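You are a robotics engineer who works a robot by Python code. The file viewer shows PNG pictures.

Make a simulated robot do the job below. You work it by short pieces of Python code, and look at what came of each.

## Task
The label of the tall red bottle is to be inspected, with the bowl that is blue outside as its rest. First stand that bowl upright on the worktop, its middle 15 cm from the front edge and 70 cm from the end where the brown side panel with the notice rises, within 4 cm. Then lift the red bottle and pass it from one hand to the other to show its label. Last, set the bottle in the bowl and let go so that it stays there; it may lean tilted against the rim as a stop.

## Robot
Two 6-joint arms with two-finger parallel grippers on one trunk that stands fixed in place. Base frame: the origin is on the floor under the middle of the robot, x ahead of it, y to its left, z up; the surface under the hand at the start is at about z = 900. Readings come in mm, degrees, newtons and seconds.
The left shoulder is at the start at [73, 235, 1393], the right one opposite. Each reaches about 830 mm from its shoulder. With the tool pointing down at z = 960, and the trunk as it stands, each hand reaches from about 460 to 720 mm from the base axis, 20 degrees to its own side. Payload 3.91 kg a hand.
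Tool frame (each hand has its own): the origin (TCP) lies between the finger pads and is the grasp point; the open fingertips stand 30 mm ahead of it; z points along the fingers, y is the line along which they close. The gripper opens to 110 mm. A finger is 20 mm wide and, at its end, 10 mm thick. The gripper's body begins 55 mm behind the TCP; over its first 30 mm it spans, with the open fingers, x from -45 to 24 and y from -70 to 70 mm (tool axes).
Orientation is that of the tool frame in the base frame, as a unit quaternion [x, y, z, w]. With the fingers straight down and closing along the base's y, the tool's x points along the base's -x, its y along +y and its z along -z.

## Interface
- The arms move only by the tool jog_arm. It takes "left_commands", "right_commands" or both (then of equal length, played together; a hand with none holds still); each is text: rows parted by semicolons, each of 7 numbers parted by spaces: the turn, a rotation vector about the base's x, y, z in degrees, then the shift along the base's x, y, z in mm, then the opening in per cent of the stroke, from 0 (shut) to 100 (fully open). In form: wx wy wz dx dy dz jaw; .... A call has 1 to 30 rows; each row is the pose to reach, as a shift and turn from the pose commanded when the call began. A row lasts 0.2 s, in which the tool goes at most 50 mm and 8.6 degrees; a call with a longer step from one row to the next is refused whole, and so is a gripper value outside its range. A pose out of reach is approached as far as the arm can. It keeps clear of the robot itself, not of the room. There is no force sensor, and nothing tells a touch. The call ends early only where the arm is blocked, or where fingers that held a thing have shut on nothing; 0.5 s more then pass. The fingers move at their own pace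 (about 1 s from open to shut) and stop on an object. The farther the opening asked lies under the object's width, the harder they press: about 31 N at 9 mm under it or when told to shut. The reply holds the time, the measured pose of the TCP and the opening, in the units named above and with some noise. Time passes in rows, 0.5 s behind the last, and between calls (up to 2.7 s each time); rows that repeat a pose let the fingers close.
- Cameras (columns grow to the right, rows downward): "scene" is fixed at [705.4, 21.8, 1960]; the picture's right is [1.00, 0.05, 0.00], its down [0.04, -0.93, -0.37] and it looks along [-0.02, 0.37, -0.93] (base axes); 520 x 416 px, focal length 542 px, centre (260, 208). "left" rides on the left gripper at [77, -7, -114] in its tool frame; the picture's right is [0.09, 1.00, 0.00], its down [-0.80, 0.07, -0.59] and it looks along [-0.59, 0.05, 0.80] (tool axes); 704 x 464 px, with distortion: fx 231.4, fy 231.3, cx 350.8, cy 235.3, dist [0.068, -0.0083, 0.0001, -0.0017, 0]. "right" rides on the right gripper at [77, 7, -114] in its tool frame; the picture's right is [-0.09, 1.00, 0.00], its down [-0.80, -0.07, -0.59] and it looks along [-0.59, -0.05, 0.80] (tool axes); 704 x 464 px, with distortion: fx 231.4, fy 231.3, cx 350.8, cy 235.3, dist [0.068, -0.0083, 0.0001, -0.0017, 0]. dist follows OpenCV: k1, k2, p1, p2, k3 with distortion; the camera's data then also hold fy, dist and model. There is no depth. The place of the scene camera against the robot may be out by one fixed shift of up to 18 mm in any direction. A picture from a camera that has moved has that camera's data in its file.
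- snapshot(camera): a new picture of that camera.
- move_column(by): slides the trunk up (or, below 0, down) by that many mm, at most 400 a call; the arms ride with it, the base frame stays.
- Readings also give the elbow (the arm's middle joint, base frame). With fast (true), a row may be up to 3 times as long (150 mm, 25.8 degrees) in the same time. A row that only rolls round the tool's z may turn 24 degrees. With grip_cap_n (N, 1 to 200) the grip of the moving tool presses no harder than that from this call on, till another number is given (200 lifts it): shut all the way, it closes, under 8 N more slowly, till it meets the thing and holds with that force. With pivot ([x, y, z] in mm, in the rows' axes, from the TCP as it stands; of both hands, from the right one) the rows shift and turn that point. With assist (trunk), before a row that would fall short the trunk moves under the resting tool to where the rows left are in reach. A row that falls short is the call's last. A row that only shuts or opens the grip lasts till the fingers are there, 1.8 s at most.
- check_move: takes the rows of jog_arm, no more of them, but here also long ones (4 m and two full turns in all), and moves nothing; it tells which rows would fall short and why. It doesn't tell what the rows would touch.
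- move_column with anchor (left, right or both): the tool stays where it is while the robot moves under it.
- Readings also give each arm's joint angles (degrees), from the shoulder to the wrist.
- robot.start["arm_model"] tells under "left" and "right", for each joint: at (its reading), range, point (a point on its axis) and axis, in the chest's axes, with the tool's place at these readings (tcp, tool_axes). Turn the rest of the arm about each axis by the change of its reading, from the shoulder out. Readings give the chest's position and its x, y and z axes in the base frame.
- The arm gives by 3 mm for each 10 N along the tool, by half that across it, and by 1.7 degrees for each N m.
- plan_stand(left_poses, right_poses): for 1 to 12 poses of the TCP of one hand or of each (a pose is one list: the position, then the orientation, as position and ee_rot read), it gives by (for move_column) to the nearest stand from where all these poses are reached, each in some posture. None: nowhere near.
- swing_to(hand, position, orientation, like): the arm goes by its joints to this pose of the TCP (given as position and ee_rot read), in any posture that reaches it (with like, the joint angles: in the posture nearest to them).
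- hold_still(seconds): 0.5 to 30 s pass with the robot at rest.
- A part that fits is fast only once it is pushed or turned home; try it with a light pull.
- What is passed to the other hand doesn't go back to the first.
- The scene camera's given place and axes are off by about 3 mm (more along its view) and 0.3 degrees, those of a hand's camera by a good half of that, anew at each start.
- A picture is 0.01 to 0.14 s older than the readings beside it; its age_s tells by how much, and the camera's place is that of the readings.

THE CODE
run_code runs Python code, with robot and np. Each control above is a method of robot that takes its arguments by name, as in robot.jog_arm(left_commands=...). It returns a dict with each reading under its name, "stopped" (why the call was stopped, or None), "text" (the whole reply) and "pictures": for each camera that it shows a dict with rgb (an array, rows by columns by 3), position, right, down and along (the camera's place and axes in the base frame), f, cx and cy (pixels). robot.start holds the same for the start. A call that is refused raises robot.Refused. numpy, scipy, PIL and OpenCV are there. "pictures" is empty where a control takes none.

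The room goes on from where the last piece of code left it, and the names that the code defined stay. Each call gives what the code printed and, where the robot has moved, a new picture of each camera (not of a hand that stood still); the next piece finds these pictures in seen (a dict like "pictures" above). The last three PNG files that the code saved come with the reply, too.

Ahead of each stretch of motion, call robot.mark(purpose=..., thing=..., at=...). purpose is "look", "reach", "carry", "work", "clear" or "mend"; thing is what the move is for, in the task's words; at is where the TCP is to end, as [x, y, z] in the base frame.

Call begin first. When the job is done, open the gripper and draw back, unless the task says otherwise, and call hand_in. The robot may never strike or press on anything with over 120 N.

Request:
begin()

```text
The code runs in /workdir/runs/start0.
t: 0.0
left_position: [363.3, 478.2, 1193.5]
left_ee_rot: [0.0, 1.0, -0.001, 0.0]
left_opening: 109.8
left_joint angles: [-23.6, 117.4, 0.0, 117.0, 104.8, -56.7, 22.3]
left_elbow: [122.8, 550.4, 1538.5]
right_position: [604.5, 122.0, 1193.3]
right_ee_rot: [0.0, 1.0, 0.0, -0.001]
right_opening: 110.0
right_joint angles: [75.1, -21.9, 0.0, 41.5, 3.2, -110.9, 36.1]
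right_elbow: [374.4, -43.1, 1302.9]
trunk travel left (down, up): [-886.0, 54.0]
chest position: [5.6, 3.6, 1392.0]
chest axes: [[1.0, 0.0004, -0.0039], [-0.0004, 1.0, -0.003], [0.0039, 0.003, 1.0]]
at 0 s; pictures: scene, right, left
```

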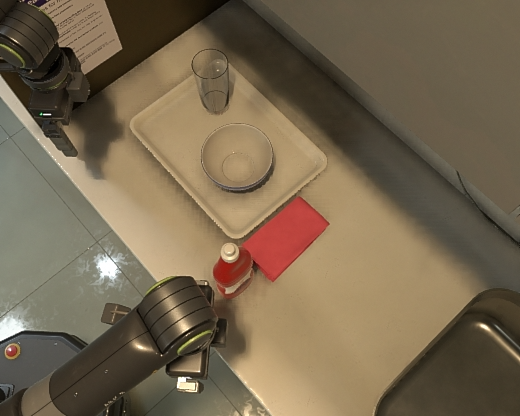

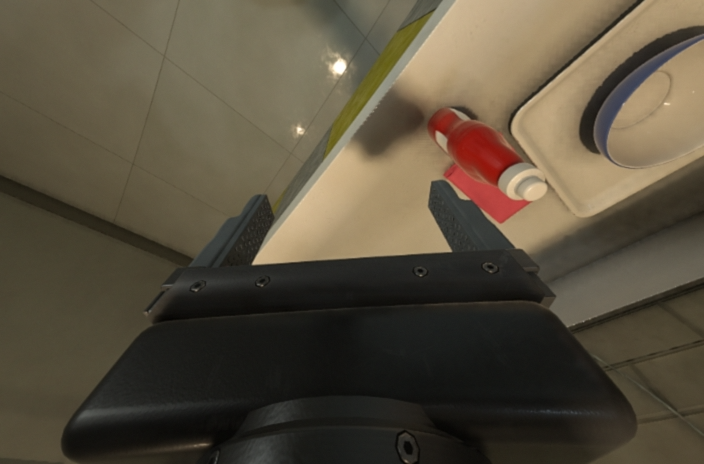

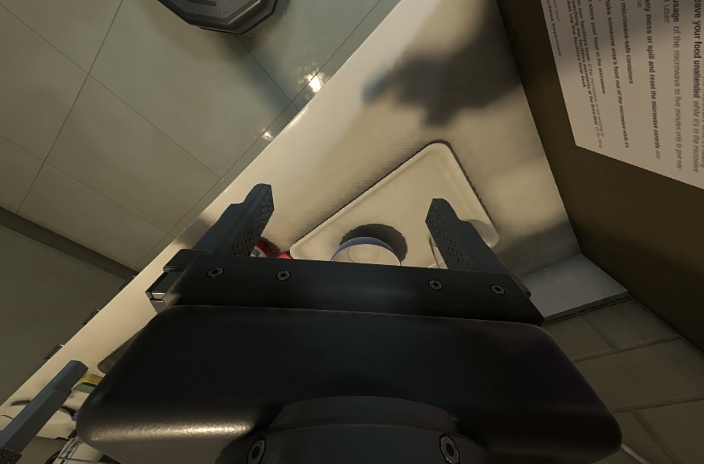

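```python
import numpy as np, cv2, json
from PIL import Image
S=robot.start
for k,v in S.items():
    if k not in('pictures',): print(k, v)
for c,p in S['pictures'].items():
    print(c,{k:(v if k!='rgb' else v.shape) for k,v in p.items()})
def up(p,name,box=None,s=3):
    im=Image.fromarray(p['rgb'])
    if box: im=im.crop(box)
    im=im.resize((im.width*s,im.height*s),Image.LANCZOS); im.save(name)
P=S['pictures']
up(P['scene'],'scene.png',s=3)
up(P['right'],'r.png',(352,0,704,280),4)
up(P['left'],'l.png',s=2)
```

```text
stopped None
text t: 0.0
left_position: [363.3, 478.2, 1193.5]
left_ee_rot: [0.0, 1.0, -0.001, 0.0]
left_opening: 109.8
left_joint angles: [-23.6, 117.4, 0.0, 117.0, 104.8, -56.7, 22.3]
left_elbow: [122.8, 550.4, 1538.5]
right_position: [604.5, 122.0, 1193.3]
right_ee_rot: [0.0, 1.0, 0.0, -0.001]
right_opening: 110.0
right_joint angles: [75.1, -21.9, 0.0, 41.5, 3.2, -110.9, 36.1]
right_elbow: [374.4, -43.1, 1302.9]
trunk travel left (down, up): [-886.0, 54.0]
chest position: [5.6, 3.6, 1392.0]
chest axes: [[1.0, 0.0004, -0.0039], [-0.0004, 1.0, -0.003], [0.0039, 0.003, 1.0]]
t 0.0
left_position [363.3, 478.2, 1193.5]
left_ee_rot [0.0, 1.0, -0.001, 0.0]
left_opening 109.8
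left_joint angles [-23.6, 117.4, 0.0, 117.0, 104.8, -56.7, 22.3]
left_elbow [122.8, 550.4, 1538.5]
right_position [604.5, 122.0, 1193.3]
right_ee_rot [0.0, 1.0, 0.0, -0.001]
right_opening 110.0
right_joint angles [75.1, -21.9, 0.0, 41.5, 3.2, -110.9, 36.1]
right_elbow [374.4, -43.1, 1302.9]
trunk travel left (down, up) [-886.0, 54.0]
chest position [5.6, 3.6, 1392.0]
chest axes [[1.0, 0.0004, -0.0039], [-0.0004, 1.0, -0.003], [0.0039, 0.003, 1.0]]
arm_model {'left': {'at': [-23.58, 117.39, 0.0, 116.97, 104.84, -56.75, 22.33], 'range': [[-66.0, 170.0], [-23.0, 147.0], [0.0, 0.0], [2.0, 144.0], [-164.0, 164.0], [-115.0, 115.0], [-172.0, 172.0]], 'point': [[74.6, 160.8, 1.0], [67.6, 230.5, 2.6], [77.0, 324.0, 49.3], [117.0, 544.4, 150.5], [199.1, 532.0, 104.5], [352.6, 469.9, -2.7], [353.0, 470.2, -57.7]], 'axis': [[0.001, -0.9682, -0.2503], [0.918, 0.1001, -0.3838], [0.0, 0.0, 0.0], [-0.3866, 0.4423, -0.8093], [-0.778, 0.3149, 0.5437], [-0.3798, -0.925, -0.0077], [-0.008, -0.005, 1.0]], 'slides': [False, False, False, False, False, False, False], 'tcp': [354.1, 470.8, -192.7], 'tool_axes': [[-1.0, -0.0001, -0.008], [-0.0002, 1.0, 0.005], [0.008, 0.005, -1.0]]}, 'right': {'at': [75.07, -21.95, 0.0, 41.46, 3.19, -110.87, 36.1], 'range': [[-66.0, 170.0], [-23.0, 147.0], [0.0, 0.0], [2.0, 144.0], [-164.0, 164.0], [-115.0, 115.0], [-172.0, 172.0]], 'point': [[74.6, -169.2, 0.0], [91.3, -236.0, 12.3], [173.2, -181.1, -23.7], [369.5, -48.3, -89.0], [445.9, 6.0, -73.8], [594.4, 114.1, -2.0], [594.7, 114.3, -57.0]], 'axis': [[-0.001, -0.9696, 0.2445], [-0.254, -0.2362, -0.9379], [0.0, 0.0, 0.0], [0.5714, -0.819, 0.0516], [0.753, 0.5483, 0.3639], [0.5887, -0.8083, -0.0003], [0.0065, 0.0051, -1.0]], 'slides': [False, False, False, False, False, False, False], 'tcp': [595.6, 115.0, -192.0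], 'tool_axes': [[-1.0, 0.0007, -0.0065], [0.0006, 1.0, 0.0051], [0.0065, 0.0051, -1.0]]}}
scene {'position': array([ 705.4,   21.8, 1960. ]), 'right': array([0.9988, 0.0483, 0.    ]), 'down': array([ 0.0449, -0.9276, -0.371 ]), 'along': array([-0.0179,  0.3705, -0.9286]), 'f': 541.6, 'cx': 260.0, 'cy': 208.0, 'age_s': 0.079, 'rgb': (416, 520, 3)}
right {'position': array([ 529. ,  129.5, 1307.2]), 'right': array([ 0.0888,  0.996 , -0.0012]), 'down': array([ 0.8013, -0.0707,  0.594 ]), 'along': array([ 0.5917, -0.0538, -0.8044]), 'f': 231.4, 'cx': 350.8, 'cy': 235.3, 'fy': 231.3, 'dist': array([ 0.068 , -0.0083,  0.0001, -0.0017,  0.    ]), 'model': 'radial', 'age_s': 0.089, 'rgb': (464, 704, 3)}
left {'position': array([ 286.8,  471. , 1305.9]), 'right': array([-8.850e-02,  9.961e-01, -8.000e-04]), 'down': array([0.8014, 0.0717, 0.5938]), 'along': array([ 0.5915,  0.052 , -0.8046]), 'f': 231.4, 'cx': 350.8, 'cy': 235.3, 'fy': 231.3, 'dist': array([ 0.068 , -0.0083,  0.0001, -0.0017,  0.    ]), 'model': 'radial', 'age_s': 0.109, 'rgb': (464, 704, 3)}
at 0 s; pictures: scene.png, r.png, l.png
```

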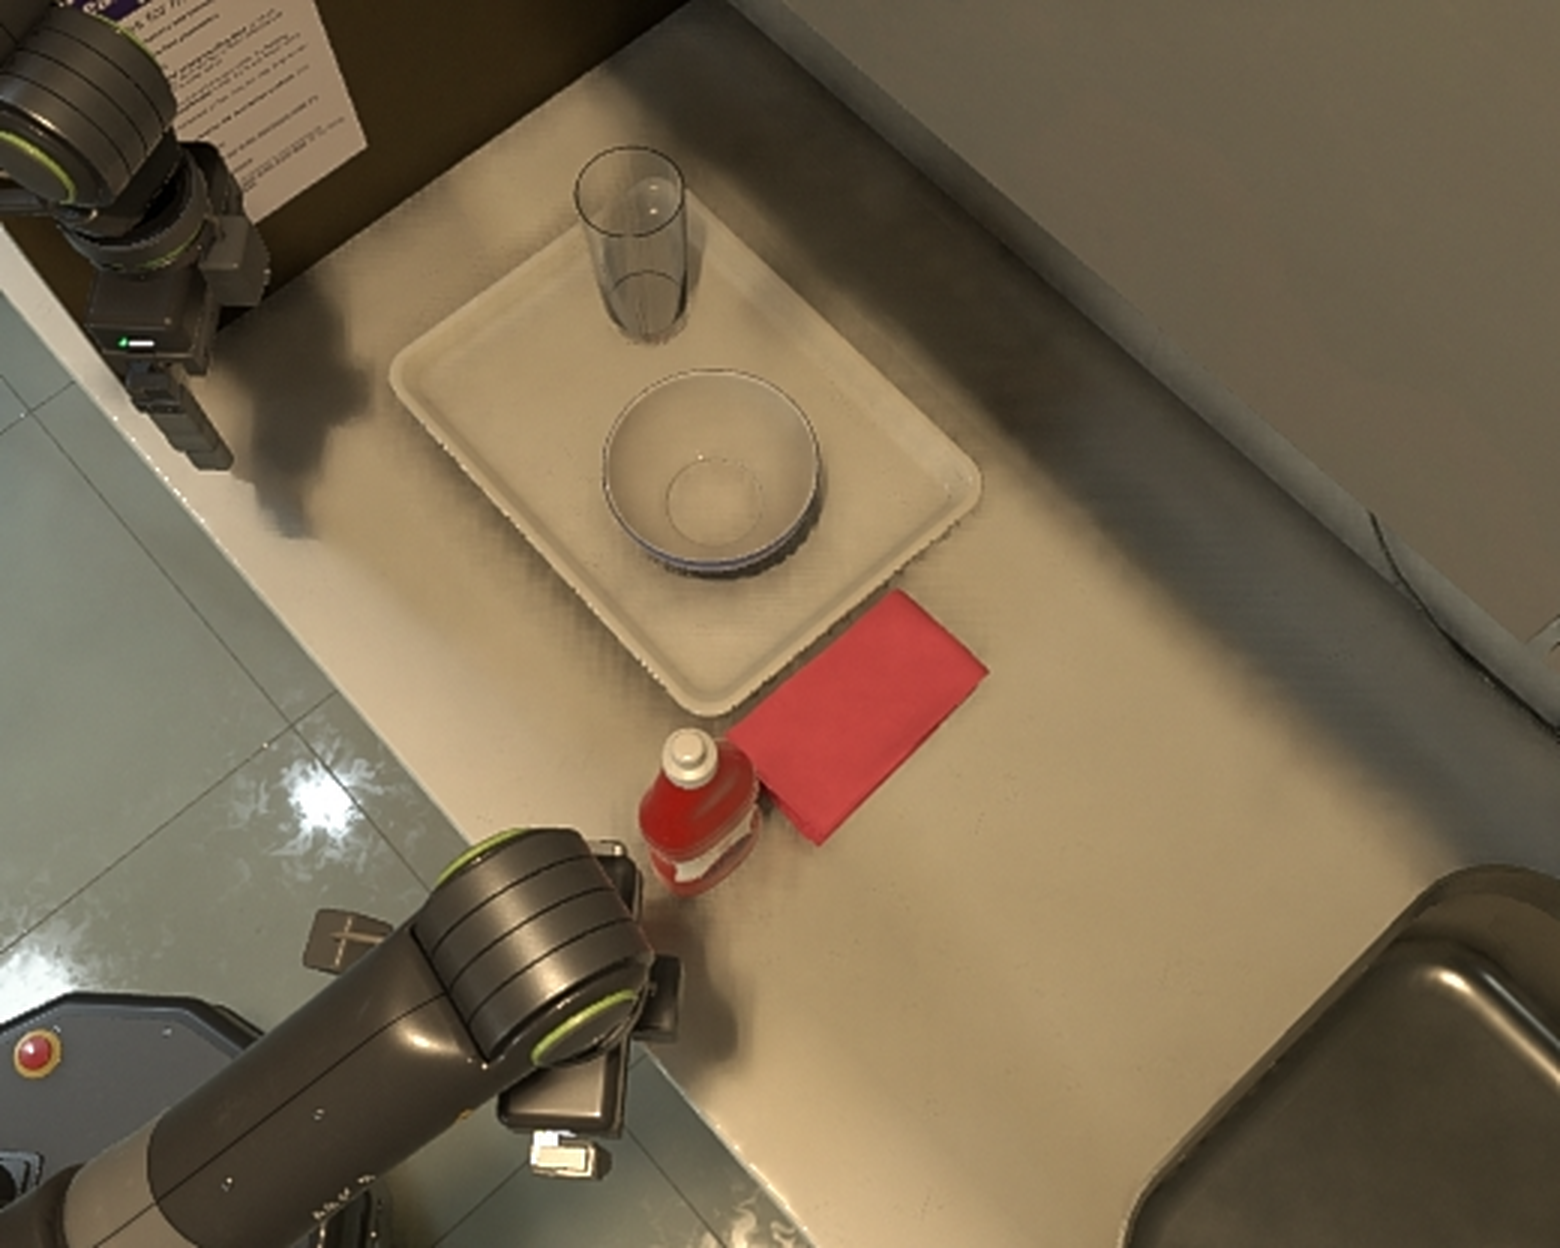

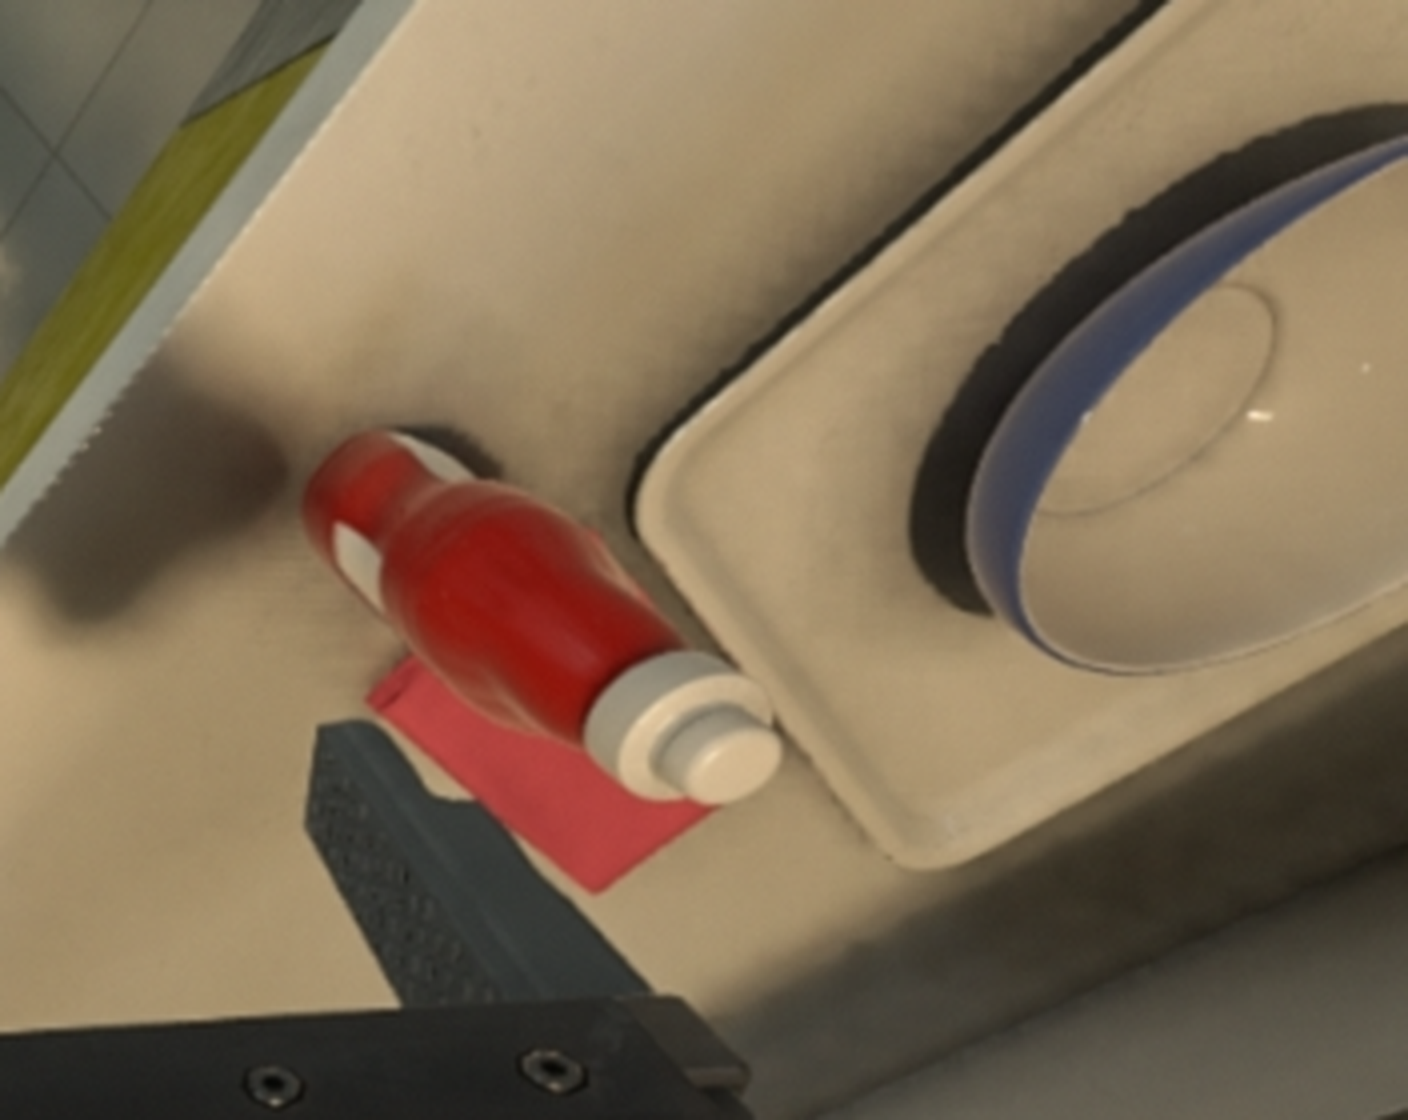

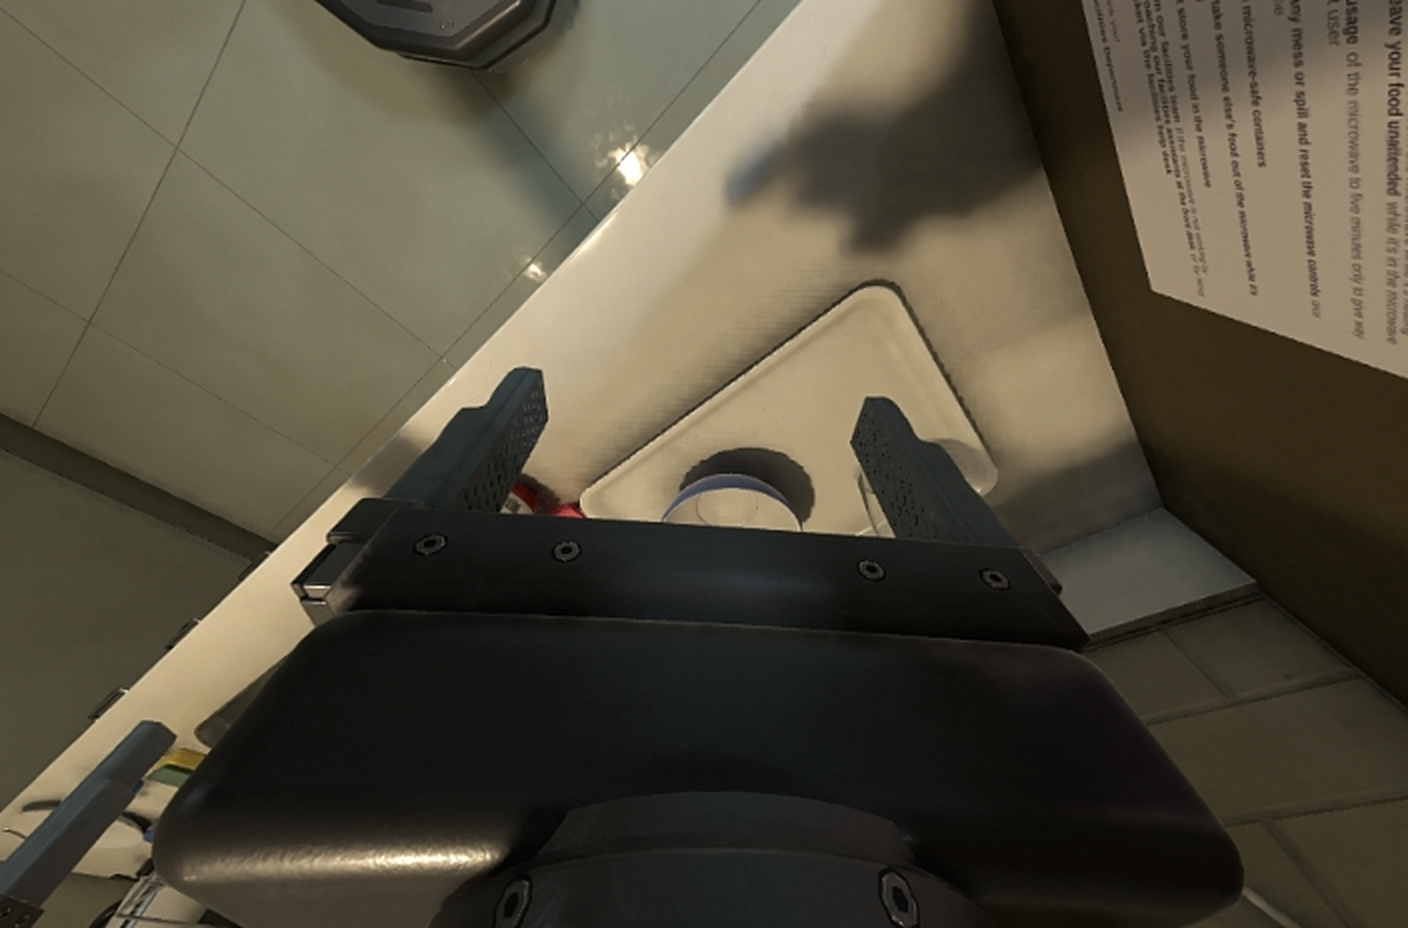

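```python
from scipy.spatial.transform import Rotation as R
from scipy.optimize import least_squares
np.set_printoptions(precision=1,suppress=True,linewidth=160)
def ray(p,u,v):
    if 'dist' in p:
        K=np.array([[p['f'],0,p['cx']],[0,p['fy'],p['cy']],[0,0,1]])
        x,y=cv2.undistortPointsIter(np.array([[[u,v]]],float),K,np.array(p['dist'],float),None,None,(3,100,1e-9))[0,0]
    else: x,y=(u-p['cx'])/p['f'],(v-p['cy'])/p['f']
    d=x*np.array(p['right'])+y*np.array(p['down'])+np.array(p['along'])
    return np.array(p['position'],float),d/np.linalg.norm(d)
def onz(p,u,v,z):
    o,d=ray(p,u,v); return o+d*(z-o[2])/d[2]
def proj(p,X):
    X=np.atleast_2d(X).astype(float)-p['position']
    c=np.stack([X@p['right'],X@p['down'],X@p['along']],1)
    x,y=c[:,0]/c[:,2],c[:,1]/c[:,2]
    if 'dist' in p:
        k1,k2,p1,p2,k3=p['dist']; r2=x*x+y*y; f=1+k1*r2+k2*r2*r2+k3*r2**3
        x,y=x*f+2*p1*x*y+p2*(r2+2*x*x), y*f+p1*(r2+2*y*y)+2*p2*x*y
    return np.stack([x*p['f']+p['cx'],y*p.get('fy',p['f'])+p['cy']],1)
def tri(*obs):
    A=np.zeros((3,3));b=np.zeros(3);rs=[]
    for p,u,v in obs:
        o,d=ray(p,u,v);M=np.eye(3)-np.outer(d,d);A+=M;b+=M@o;rs.append((o,M))
    X=np.linalg.solve(A,b)
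    return X,[round(np.linalg.norm(M@(X-o)),1) for o,M in rs]
sc,rr,ll=P['scene'],P['right'],P['left']
s_=lambda u,v:(sc,(u+.5)/3-.5,(v+.5)/3-.5)
r_=lambda u,v:(rr,352+(u+.5)/4-.5,(v+.5)/4-.5)
l_=lambda u,v:(ll,(u+.5)/2-.5,(v+.5)/2-.5)
print('cap top',tri(s_(688,745),r_(735,762)))
print('napkin far corner',tri(s_(989,672),r_(597,893)))
print('napkin near corner',tri(s_(819,845),r_(365,703)))
print('tray near corner',tri(s_(706,716),r_(640,490),l_(580,500)))
print('tray far r corner',tri(s_(982,485),r_(922,868)))
print('tray left corner',tri(s_(390,377),l_(880,284)))
print('back corner',tri(s_(702,0),l_(1163,507)))
for z in (900,):
  print('front edge scene',[onz(*s_(*q),z) for q in [(0,290),(200,520),(470,840),(660,1062),(805,1240)]])
  print('front edge right',[onz(*r_(*q),z) for q in [(415,0),(200,300),(0,548)]])
  print('front edge left',[onz(*l_(*q),z) for q in [(800,0),(600,226),(445,383),(200,620),(0,815)]])
  print('panel scene',[onz(*s_(*q),z) for q in [(222,325),(400,205),(600,65),(690,5)]])
  print('panel left',[onz(*l_(*q),z) for q in [(990,0),(1070,240),(1163,507)]])
```

```text
cap top (array([ 641.2,  289.5, 1105.2]), [np.float64(0.1), np.float64(0.1)])
napkin far corner (array([832.4, 420.8, 888.4]), [np.float64(0.1), np.float64(0.1)])
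napkin near corner (array([718.7, 292.1, 875.9]), [np.float64(2.2), np.float64(2.2)])
tray near corner (array([633.1, 368.3, 907.6]), [np.float64(5.8), np.float64(3.1), np.float64(3.8)])
tray far r corner (array([826. , 563.6, 896.2]), [np.float64(0.3), np.float64(0.3)])
tray left corner (array([381.8, 630.1, 896.7]), [np.float64(1.8), np.float64(1.8)])
back corner (array([ 591.1, 1006.2,  896.3]), [np.float64(2.4), np.float64(2.4)])
front edge scene [array([ 74.4, 691.7, 900. ]), array([262.5, 505.9, 900. ]), array([485.2, 280.4, 900. ]), array([622.7, 142.8, 900. ]), array([719.1,  41.7, 900. ])]
front edge right [array([488. , 259.6, 900. ]), array([552.9, 199.4, 900. ]), array([627.1, 121.7, 900. ])]
front edge left [array([228.3, 525.2, 900. ]), array([357.9, 398.1, 900. ]), array([504.4, 248.4, 900. ]), array([ 885.7, -136.5,  900. ]), array([1524.3, -771.8,  900. ])]
panel scene [array([249.6, 669. , 900. ]), array([369.7, 784.2, 900. ]), array([513.9, 928.4, 900. ]), array([582.9, 993.9, 900. ])]
panel left [array([220.7, 638.3, 900. ]), array([339.6, 760.2, 900. ]), array([ 588.8, 1005.1,  900. ])]
at 0 s; pictures: none, as the robot has not moved
```

```python
def avg(cam,n=6):
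    ps=[robot.snapshot(camera=cam) for i in range(n)]
    q=[x['pictures'][cam] for x in ps]
    p=dict(q[-1]); p['rgb']=np.mean([x['rgb'] for x in q],0).round().astype(np.uint8)
    for k in('position','right','down','along'): p[k]=np.mean([x[k] for x in q],0)
    return p,ps[-1]
sc,r0=avg('scene'); rr,_=avg('right'); ll,r0=avg('left')
print(r0['text'])
print(sc['position'],rr['position'],ll['position'])
def draw(p,name,pts=(),lines=(),box=None,s=4,grid=False):
    im=Image.fromarray(p['rgb'])
    if box is None: box=(0,0,im.width,im.height)
    im=im.crop(box); a=np.array(im.resize((im.width*s,im.height*s),Image.BICUBIC))
    f=lambda X:((proj(p,X)-box[:2]+.5)*s-.5)
    for X in pts:
        for u in f(X): cv2.circle(a,tuple(int(round(k)) for k in u),2,(0,255,0),-1)
    for L in lines:
        cv2.polylines(a,[np.round(f(L)).astype(np.int32)],False,(0,255,255),1)
    Image.fromarray(a).save(name)
def boxl(c,lo,hi,Rm=np.eye(3)):
    import itertools
    V=np.array(list(itertools.product(*zip(lo,hi))))@Rm.T+c
    return [V[[i,j]] for i in range(8) for j in range(i) if bin(i^j).count('1')==1]
tl=np.array(S['left_position']);Rl=R.from_quat(S['left_ee_rot']).as_matrix()
L=boxl(tl,(-10,-65,-20),(10,-55,30),Rl)+boxl(tl,(-10,55,-20),(10,65,30),Rl)
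draw(sc,'a.png',lines=L,box=(0,60,130,190),s=9)
draw(ll,'b.png',lines=L,box=(200,110,520,290),s=4)
draw(sc,'c.png',box=(180,100,350,320),s=6)
```

```text
taken
[ 705.4   21.8 1960. ] [ 529.   129.5 1307.2] [ 286.8  471.  1305.9]
at 0 s; pictures: a.png, b.png, c.png
```

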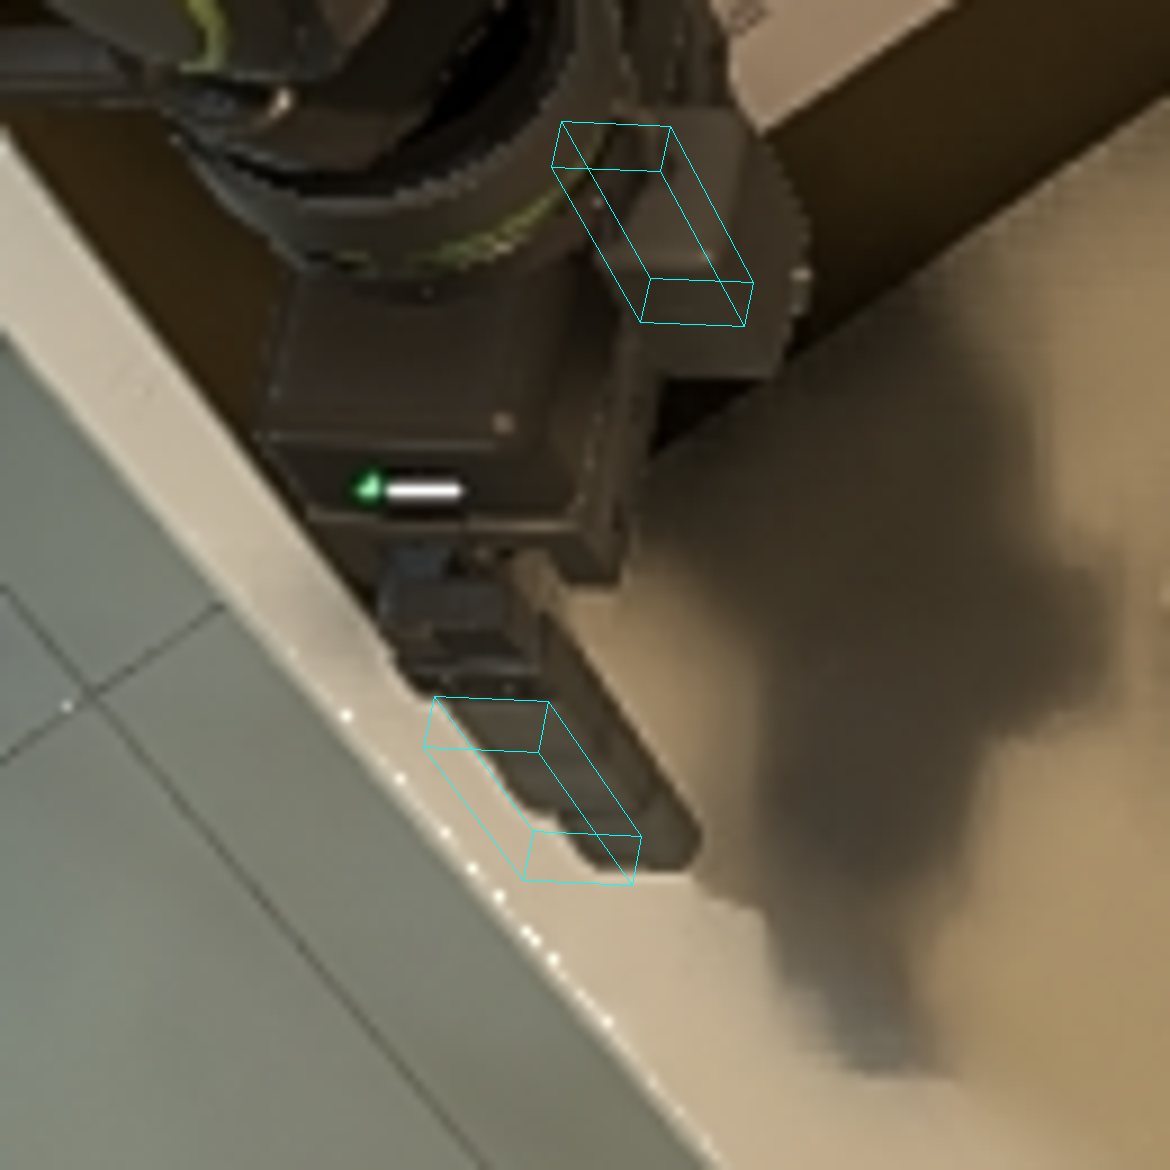

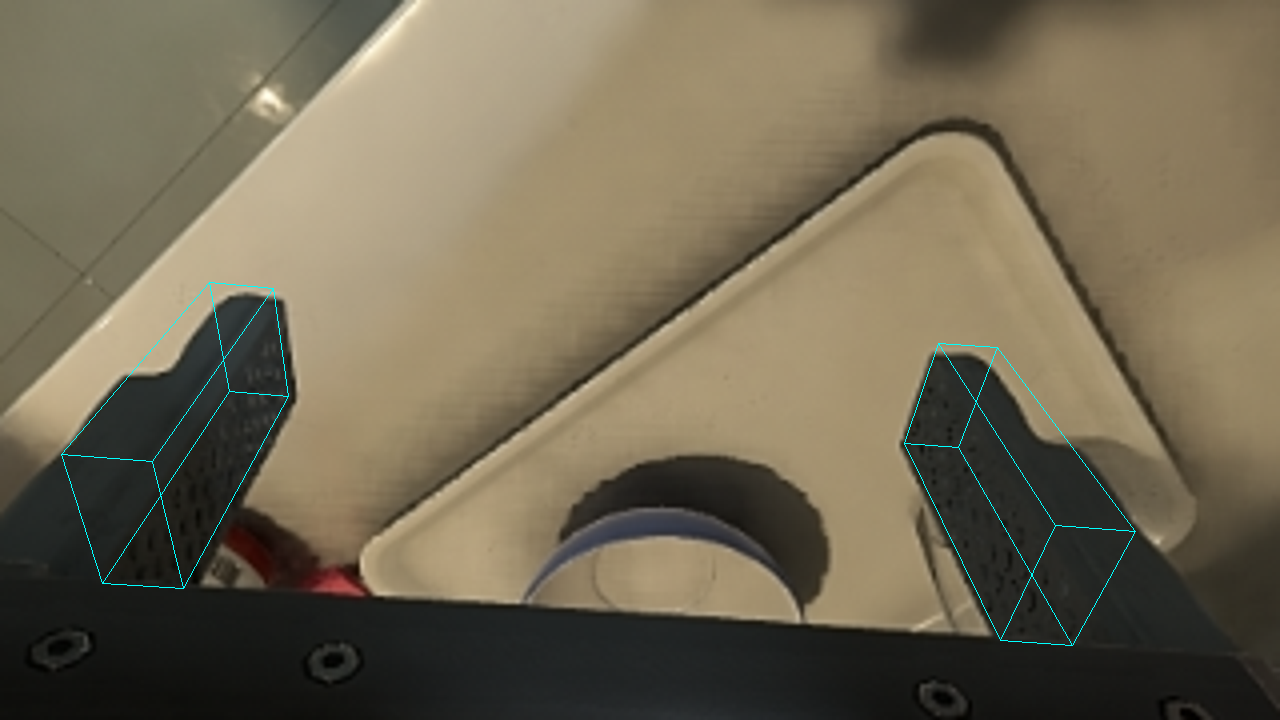

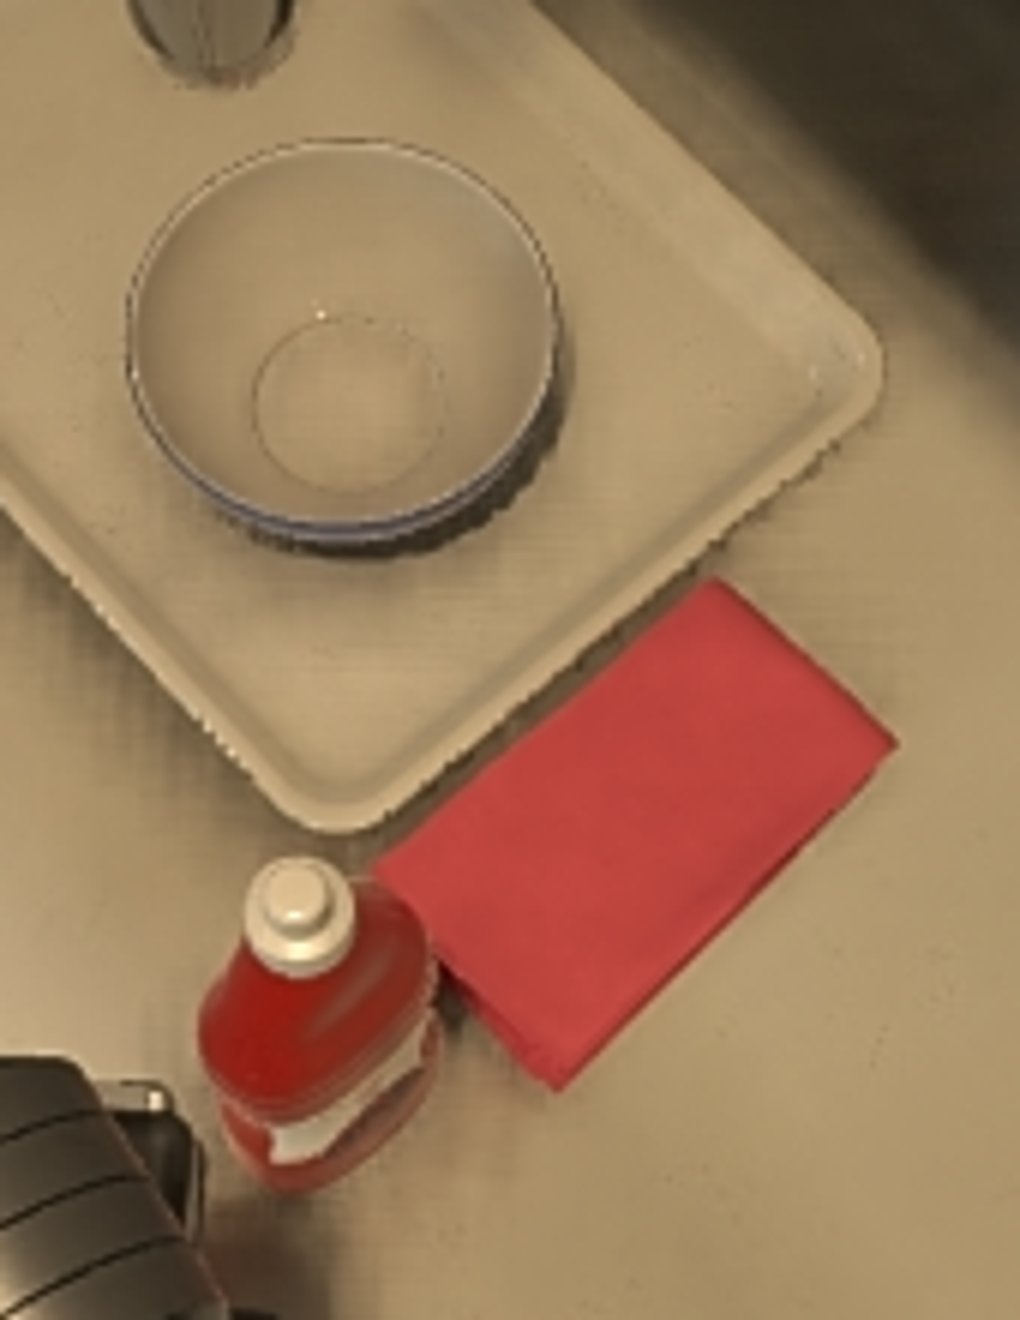

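```python
draw(rr,'a.png',box=(564,0,704,190),s=7)
draw(rr,'b.png',box=(414,90,564,230),s=8)
draw(ll,'c.png',box=(250,210,420,280),s=9)
```

```text
at 0 s; pictures: a.png, b.png, c.png
```

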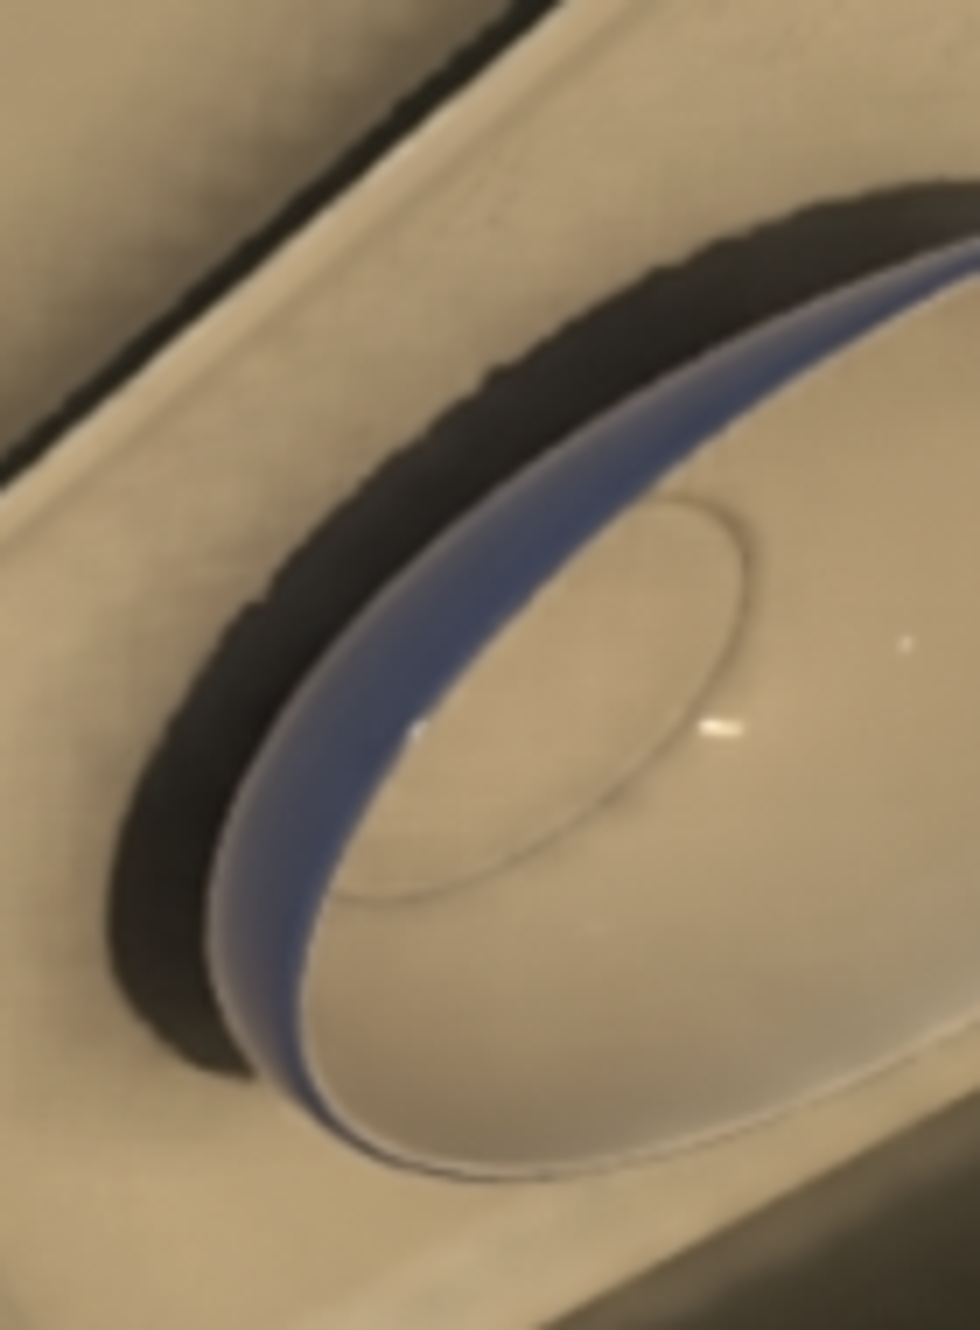

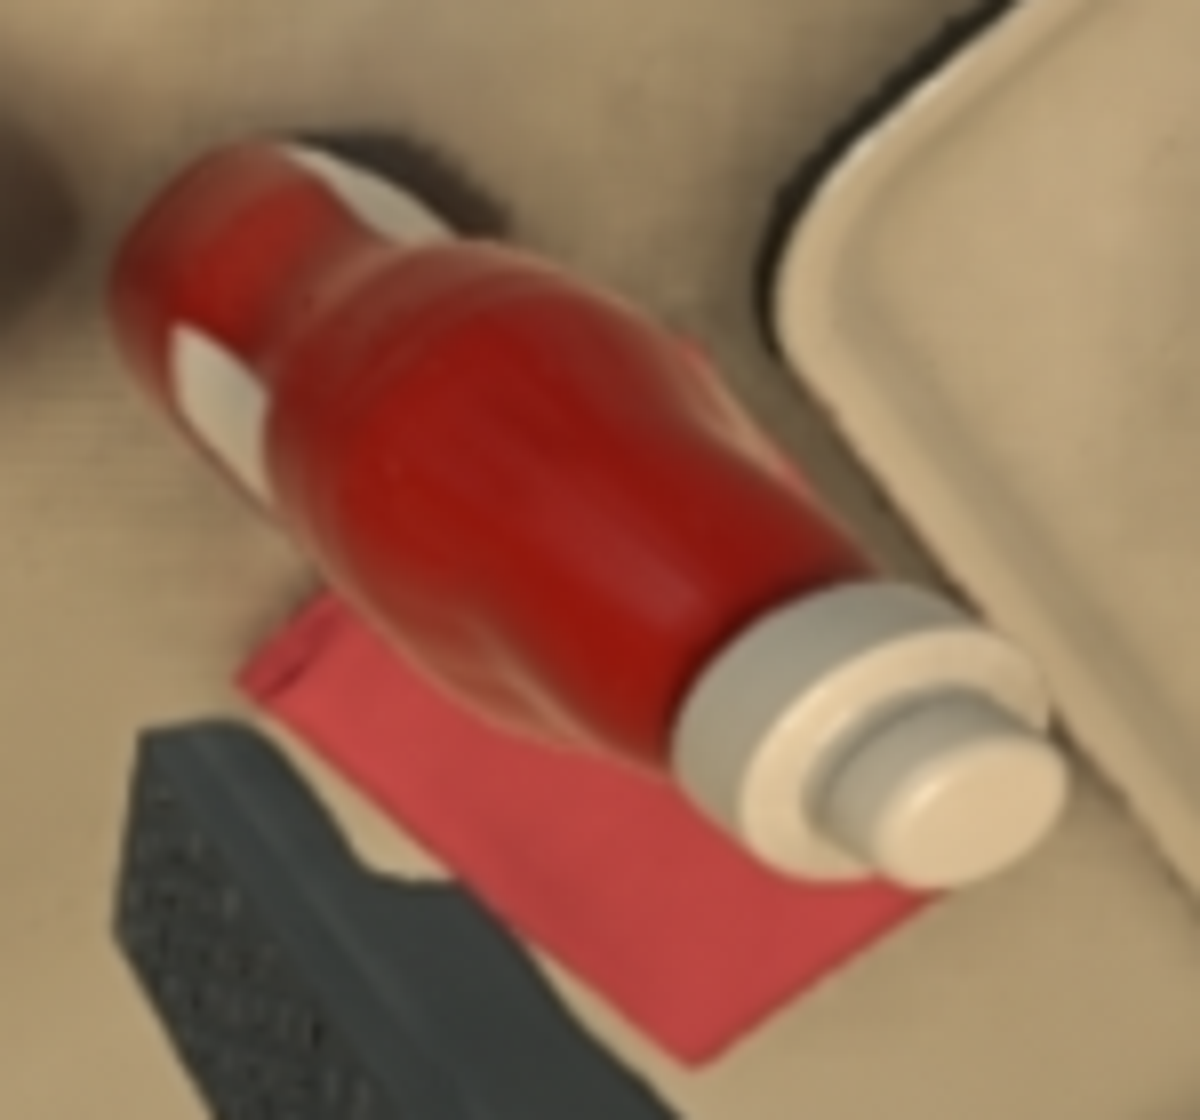

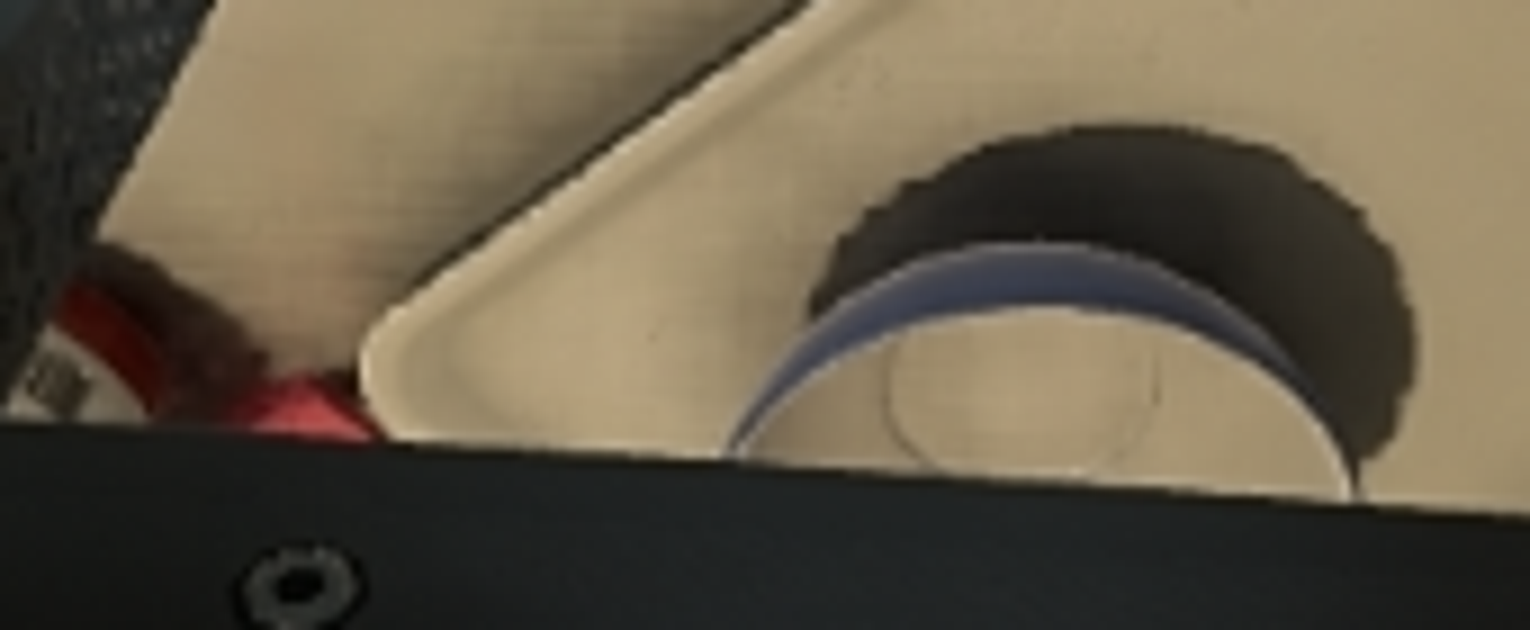

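```python
def px(pts,box,s): return (np.array(pts,float)+.5)/s-.5+np.array(box[:2])
B=lambda p:px(p,(180,100),6); RA=lambda p:px(p,(564,0),7); RB=lambda p:px(p,(414,90),8); LC=lambda p:px(p,(250,210),9)
S3=lambda p:px(p,(0,0),3); L2=lambda p:px(p,(0,0),2); R4=lambda p:px(p,(352,0),4); L4=lambda p:px(p,(200,110),4)
rim={'s':B([(340,144),(131,340),(556,330),(345,522),(190,200),(490,190),(200,474),(500,458)]),
 'r':RA([(975,272),(780,393),(650,490),(540,590),(418,735),(330,890),(303,1020),(345,1125),(500,1172),(700,1138),(900,1058)]),
 'l':LC([(742,455),(800,385),(900,328),(1040,308),(1180,328),(1290,400),(1348,490)])}
ring={'s':B([(345,316),(253,405),(443,400),(348,492),(280,340),(283,470)]),
 'r':RA([(680,500),(745,570),(720,672),(620,787),(500,868),(390,901)]),
 'l':LC([(886,380),(900,440),(1157,385),(1135,447),(925,463)])}
edge={'s':S3([(0,290),(200,520),(470,840),(660,1062),(805,1240)]),'r':R4([(415,0),(200,300),(0,548)]),'l':L2([(800,0),(600,226),(445,383),(200,620)])}
panel={'s':S3([(222,325),(400,205),(600,65)]),'l':L2([(990,0),(1070,240),(1163,507)])}
trayf={'s':B([(0,505),(130,650),(275,803)]),'r':np.vstack([RA([(560,5),(280,250),(0,492)]),RB([(860,145)])]),'l':L4([(900,152),(650,335),(400,522)])}
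pts={'cap':{'s':B([(298,890)])[0],'r':RB([(972,808)])[0]},
 'nf':{'s':B([(900,744)])[0],'r':RB([(695,1073)])[0]},
 'nn':{'s':B([(558,1094)])[0],'r':RB([(232,685)])[0]},
 'nl':{'s':B([(370,872)])[0],'l':LC([(300,376)])[0],'r':RB([(692,340)])[0]}}
tipuv=px([(641,870)],(0,60),9)[0]; tipX=tl+Rl@np.array([0,-63,30])
def camx(p,d,w):
    q=dict(p);M=R.from_rotvec(np.radians(w)).as_matrix();q['position']=p['position']+d
    for k in('right','down','along'): q[k]=M@p[k]
    return q
def unpack(x): return {'s':camx(sc,x[0:3],x[3:6]),'r':camx(rr,x[6:9],x[9:12]),'l':camx(ll,x[12:15],x[15:18])}
th=np.linspace(0,2*np.pi,1441)
def circ(c,r): return np.stack([c[0]+r*np.cos(th),c[1]+r*np.sin(th),np.full_like(th,c[2])],1)
def cres(p,uvs,c,r):
    out=[]
    for u in uvs:
        f=lambda u:np.linalg.norm(onz(p,*u,c[2])[:2]-c[:2])-r
        e=f(u);g=np.hypot(f(u+[.5,0])-e,f(u+[0,.5])-e)*2;out.append(e/g)
    return out
def lres(p,uvs,a,d,z):
    n=np.array([np.cos(np.radians(a)),np.sin(np.radians(a))]);out=[]
    for u in uvs:
        f=lambda u:onz(p,*u,z)[:2]@n-d
        e=f(u);g=np.hypot(f(u+[.5,0])-e,f(u+[0,.5])-e)*2;out.append(e/g)
    return out
def res(x):
    C=unpack(x);o=list(x[0:3]/10)+list(x[3:6]/.25)+list(x[6:9]/1.5)+list(x[9:12]/.2)+list(x[12:15]/1.5)+list(x[15:18]/.2)
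    e=[]
    for k in C:
        e+=cres(C[k],rim[k],x[18:21],x[21]); e+=cres(C[k],ring[k],np.r_[x[18:20],x[22]],x[23])
        e+=list(.6*np.array(lres(C[k],edge[k],x[24],x[25],x[26])))
        if k in panel: e+=list(.6*np.array(lres(C[k],panel[k],x[24]+90,x[27],x[26])))
        e+=lres(C[k],trayf[k],x[28],x[29],x[30])
    for i,(n,ob) in enumerate(pts.items()):
        for k,u in ob.items(): e+=list((proj(C[k],x[31+3*i:34+3*i])[0]-u)*(1 if n!='nl' else .5))
    e+=list(proj(C['s'],tipX)[0]-tipuv)
    return np.r_[o,np.array(e)/.5]
x0=np.r_[np.zeros(18),625,530,970,75,910,35,45,533,900,295,50,700,915,635,290,1105,825,420,900,712,292,900,650,350,900]
so=least_squares(res,x0,diff_step=None,x_scale=1,jac='3-point');x=so.x
sd=np.sqrt(np.diag(np.linalg.inv(so.jac.T@so.jac)))
print(so.cost,len(so.fun));print('cams',x[:18].round(2));print('rim',x[18:22],sd[18:22],'ring',x[22:24]);print('edge',x[24:28],sd[24:28]);print('tray',x[28:31]);print(x[31:].reshape(-1,3),sd[31:]);print(so.fun)
C0=unpack(x);xb=x.copy()
```

```text
27.720988716855476 109
cams [-7.8 -1.6  3.8 -0.1  0.1  0.  -0.8  1.6  0.9  0.2  0.  -0.1 -1.5  1.4  1.5  0.1  0.1  0.1]
rim [623.1 530.8 968.8  72.9] [1.6 1.8 2.6 0.5] ring [910.   34.6]
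edge [ 44.9 532.3 899.4 301.6] [0.2 1.  6.3 3.9]
tray [ 44.6 697.  914.6]
[[ 634.   281.8 1119. ]
 [ 821.7  411.1  907.2]
 [ 708.6  284.1  898.6]
 [ 640.   354.9  910.4]] [1.6 1.5 2.4 3.  2.3 4.2 2.4 1.8 5.  2.  1.8 4. ]
[-0.8 -0.2  0.4 -0.6  0.2  0.2 -0.5  1.   0.6  1.   0.  -0.4 -1.   0.9  1.   0.2  0.6  0.4 -0.5 -0.6  0.4 -0.2  0.4  1.  -0.6  0.2  0.6 -0.1 -0.6  0.4  1.1
  0.4 -0.8  0.6 -0.1  0.3 -1.6  1.  -0.4 -0.4 -0.  -0.8  0.3  1.  -0.6 -0.2  0.1 -0.3 -0.3 -0.1  0.8 -0.4 -0.6  0.5  0.1 -0.7  0.7 -0.1 -0.1 -0.1 -1.3  1.8
 -0.3  0.2 -0.  -0.8  0.1 -0.6  0.3  1.1  0.2  0.5 -1.1 -0.6 -0.3  0.1 -0.7  0.4 -0.2 -0.6  1.7  0.3 -0.1 -1.3  1.7 -0.2  0.4 -0.4  1.3  0.5  0.8  0.3 -0.2
 -0.  -0.1 -0.1  0.  -0.  -0.1 -0.1  0.  -0.8 -0.1  1.5  2.2 -1.2 -0.9 -0.8 -1.4]
at 0 s; pictures: none, as the robot has not moved
```

```python
AM=S['arm_model']
CH=np.array(S['chest position']);CA=np.array(S['chest axes']).T
def fk(h,q,ch=None,full=False):
    m=AM[h];Rm=np.eye(3);t=np.zeros(3);J=[]
    ch=CH if ch is None else ch
    for i in range(7):
        p=np.array(m['point'][i]);a=np.array(m['axis'][i])
        J.append((CA@(Rm@p+t)+ch,CA@Rm@a))
        if i==2: continue
        Q=R.from_rotvec(a/np.linalg.norm(a)*np.radians(q[i]-m['at'][i])).as_matrix()
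        t=t+Rm@(p-Q@p);Rm=Rm@Q
    X=CA@(Rm@np.array(m['tcp'])+t)+ch;M=CA@Rm@np.array(m['tool_axes']).T
    return (X,M,J) if full else (X,M)
IDX=[0,1,3,4,5,6]
def ik(h,X,M,q0,ch=None,it=60):
    q=np.array(q0,float);rg=np.array(AM[h]['range'])
    for k in range(it):
        x,m,J=fk(h,q,ch,True)
        e=np.r_[X-x,200*R.from_matrix(M@m.T).as_rotvec()]
        if np.linalg.norm(e)<.05:break
        Jm=np.array([np.r_[np.cross(J[i][1],x-J[i][0]),200*J[i][1]] for i in IDX]).T
        dq=np.degrees(np.linalg.solve(Jm.T@Jm+25*np.eye(6),Jm.T@e))
        dq*=min(1,15/np.abs(dq).max());q[IDX]+=dq;q=np.clip(q,rg[:,0],rg[:,1])
    return q,np.linalg.norm(e)
def allik(h,X,M,ch=None,n=25):
    rg=np.array(AM[h]['range']);out=[];rs=np.random.RandomState(0)
    for k in range(n):
        q,e=ik(h,X,M,rs.uniform(rg[:,0],rg[:,1]),ch)
        if e<1 and not any(np.abs(q-o).max()<3 for o in out): out.append(q)
    return out
for h in('left','right'):
    X,M,J=fk(h,S[h+'_joint angles'],full=True);print(X,[j[0] for j in J])
def ori(yaw,pitch,roll=0):
    # tool z along heading yaw, pitched down; roll 0: camera below/behind
    return (R.from_euler('z',yaw,degrees=True)*R.from_euler('y',90+pitch,degrees=True)*R.from_euler('z',roll,degrees=True)).as_matrix()
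print(ori(0,90))
a=np.radians(xb[24]);nv=np.array([np.cos(a),np.sin(a),0]);tv=np.array([-np.sin(a),np.cos(a),0])
goal=nv*(xb[25]+150)+tv*(xb[27]-700);print(goal)
def sect(c,z,A,Bb,yaw,e=2.4):
    u=A*np.sign(np.cos(th))*np.abs(np.cos(th))**(2/e);v=Bb*np.sign(np.sin(th))*np.abs(np.sin(th))**(2/e);y=np.radians(yaw)
    return np.stack([c[0]+u*np.cos(y)-v*np.sin(y),c[1]+u*np.sin(y)+v*np.cos(y),np.full_like(u,z)],1)
bc=[634,281.8]
L=[sect(bc,905,43,26,45),sect(bc,960,40,24,45),sect(bc,1020,43,26,45),sect(bc,1092,15,15,0,2),sect(bc,1108,15,15,0,2),sect(bc,1119,8.5,8.5,0,2)]
draw(C0['r'],'a.png',lines=L,box=(414,90,564,230),s=7)
draw(C0['s'],'b.png',lines=L,box=(200,230,270,310),s=12)
draw(C0['s'],'c.png',lines=[circ([goal[0],goal[1],900],74),circ(xb[18:21],xb[21])],s=2)
```

```text
[ 358.8  473.9 1196.4] [array([  80.1,  164.4, 1392.2]), array([  73.1,  234.1, 1393.6]), array([  82.7,  327.8, 1440. ]), array([ 123. ,  548.5, 1540.4]), array([ 204.9,  535.9, 1494.1]), array([ 357.9,  473.5, 1386.4]), array([ 358.1,  473.7, 1331.4])]
[ 600.8  117.9 1197.8] [array([  80.3, -165.6, 1392.2]), array([  97. , -232.3, 1404.7]), array([ 178.8, -177.6, 1368.2]), array([ 375. ,  -45. , 1301.9]), array([ 451.4,    9.3, 1316.7]), array([ 600.1,  117.6, 1387.8]), array([ 600.3,  117.6, 1332.8])]
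[[-1.  0.  0.]
 [ 0.  1.  0.]
 [-0.  0. -1.]]
[764.6 199.    0. ]
at 0 s; pictures: a.png, b.png, c.png
```

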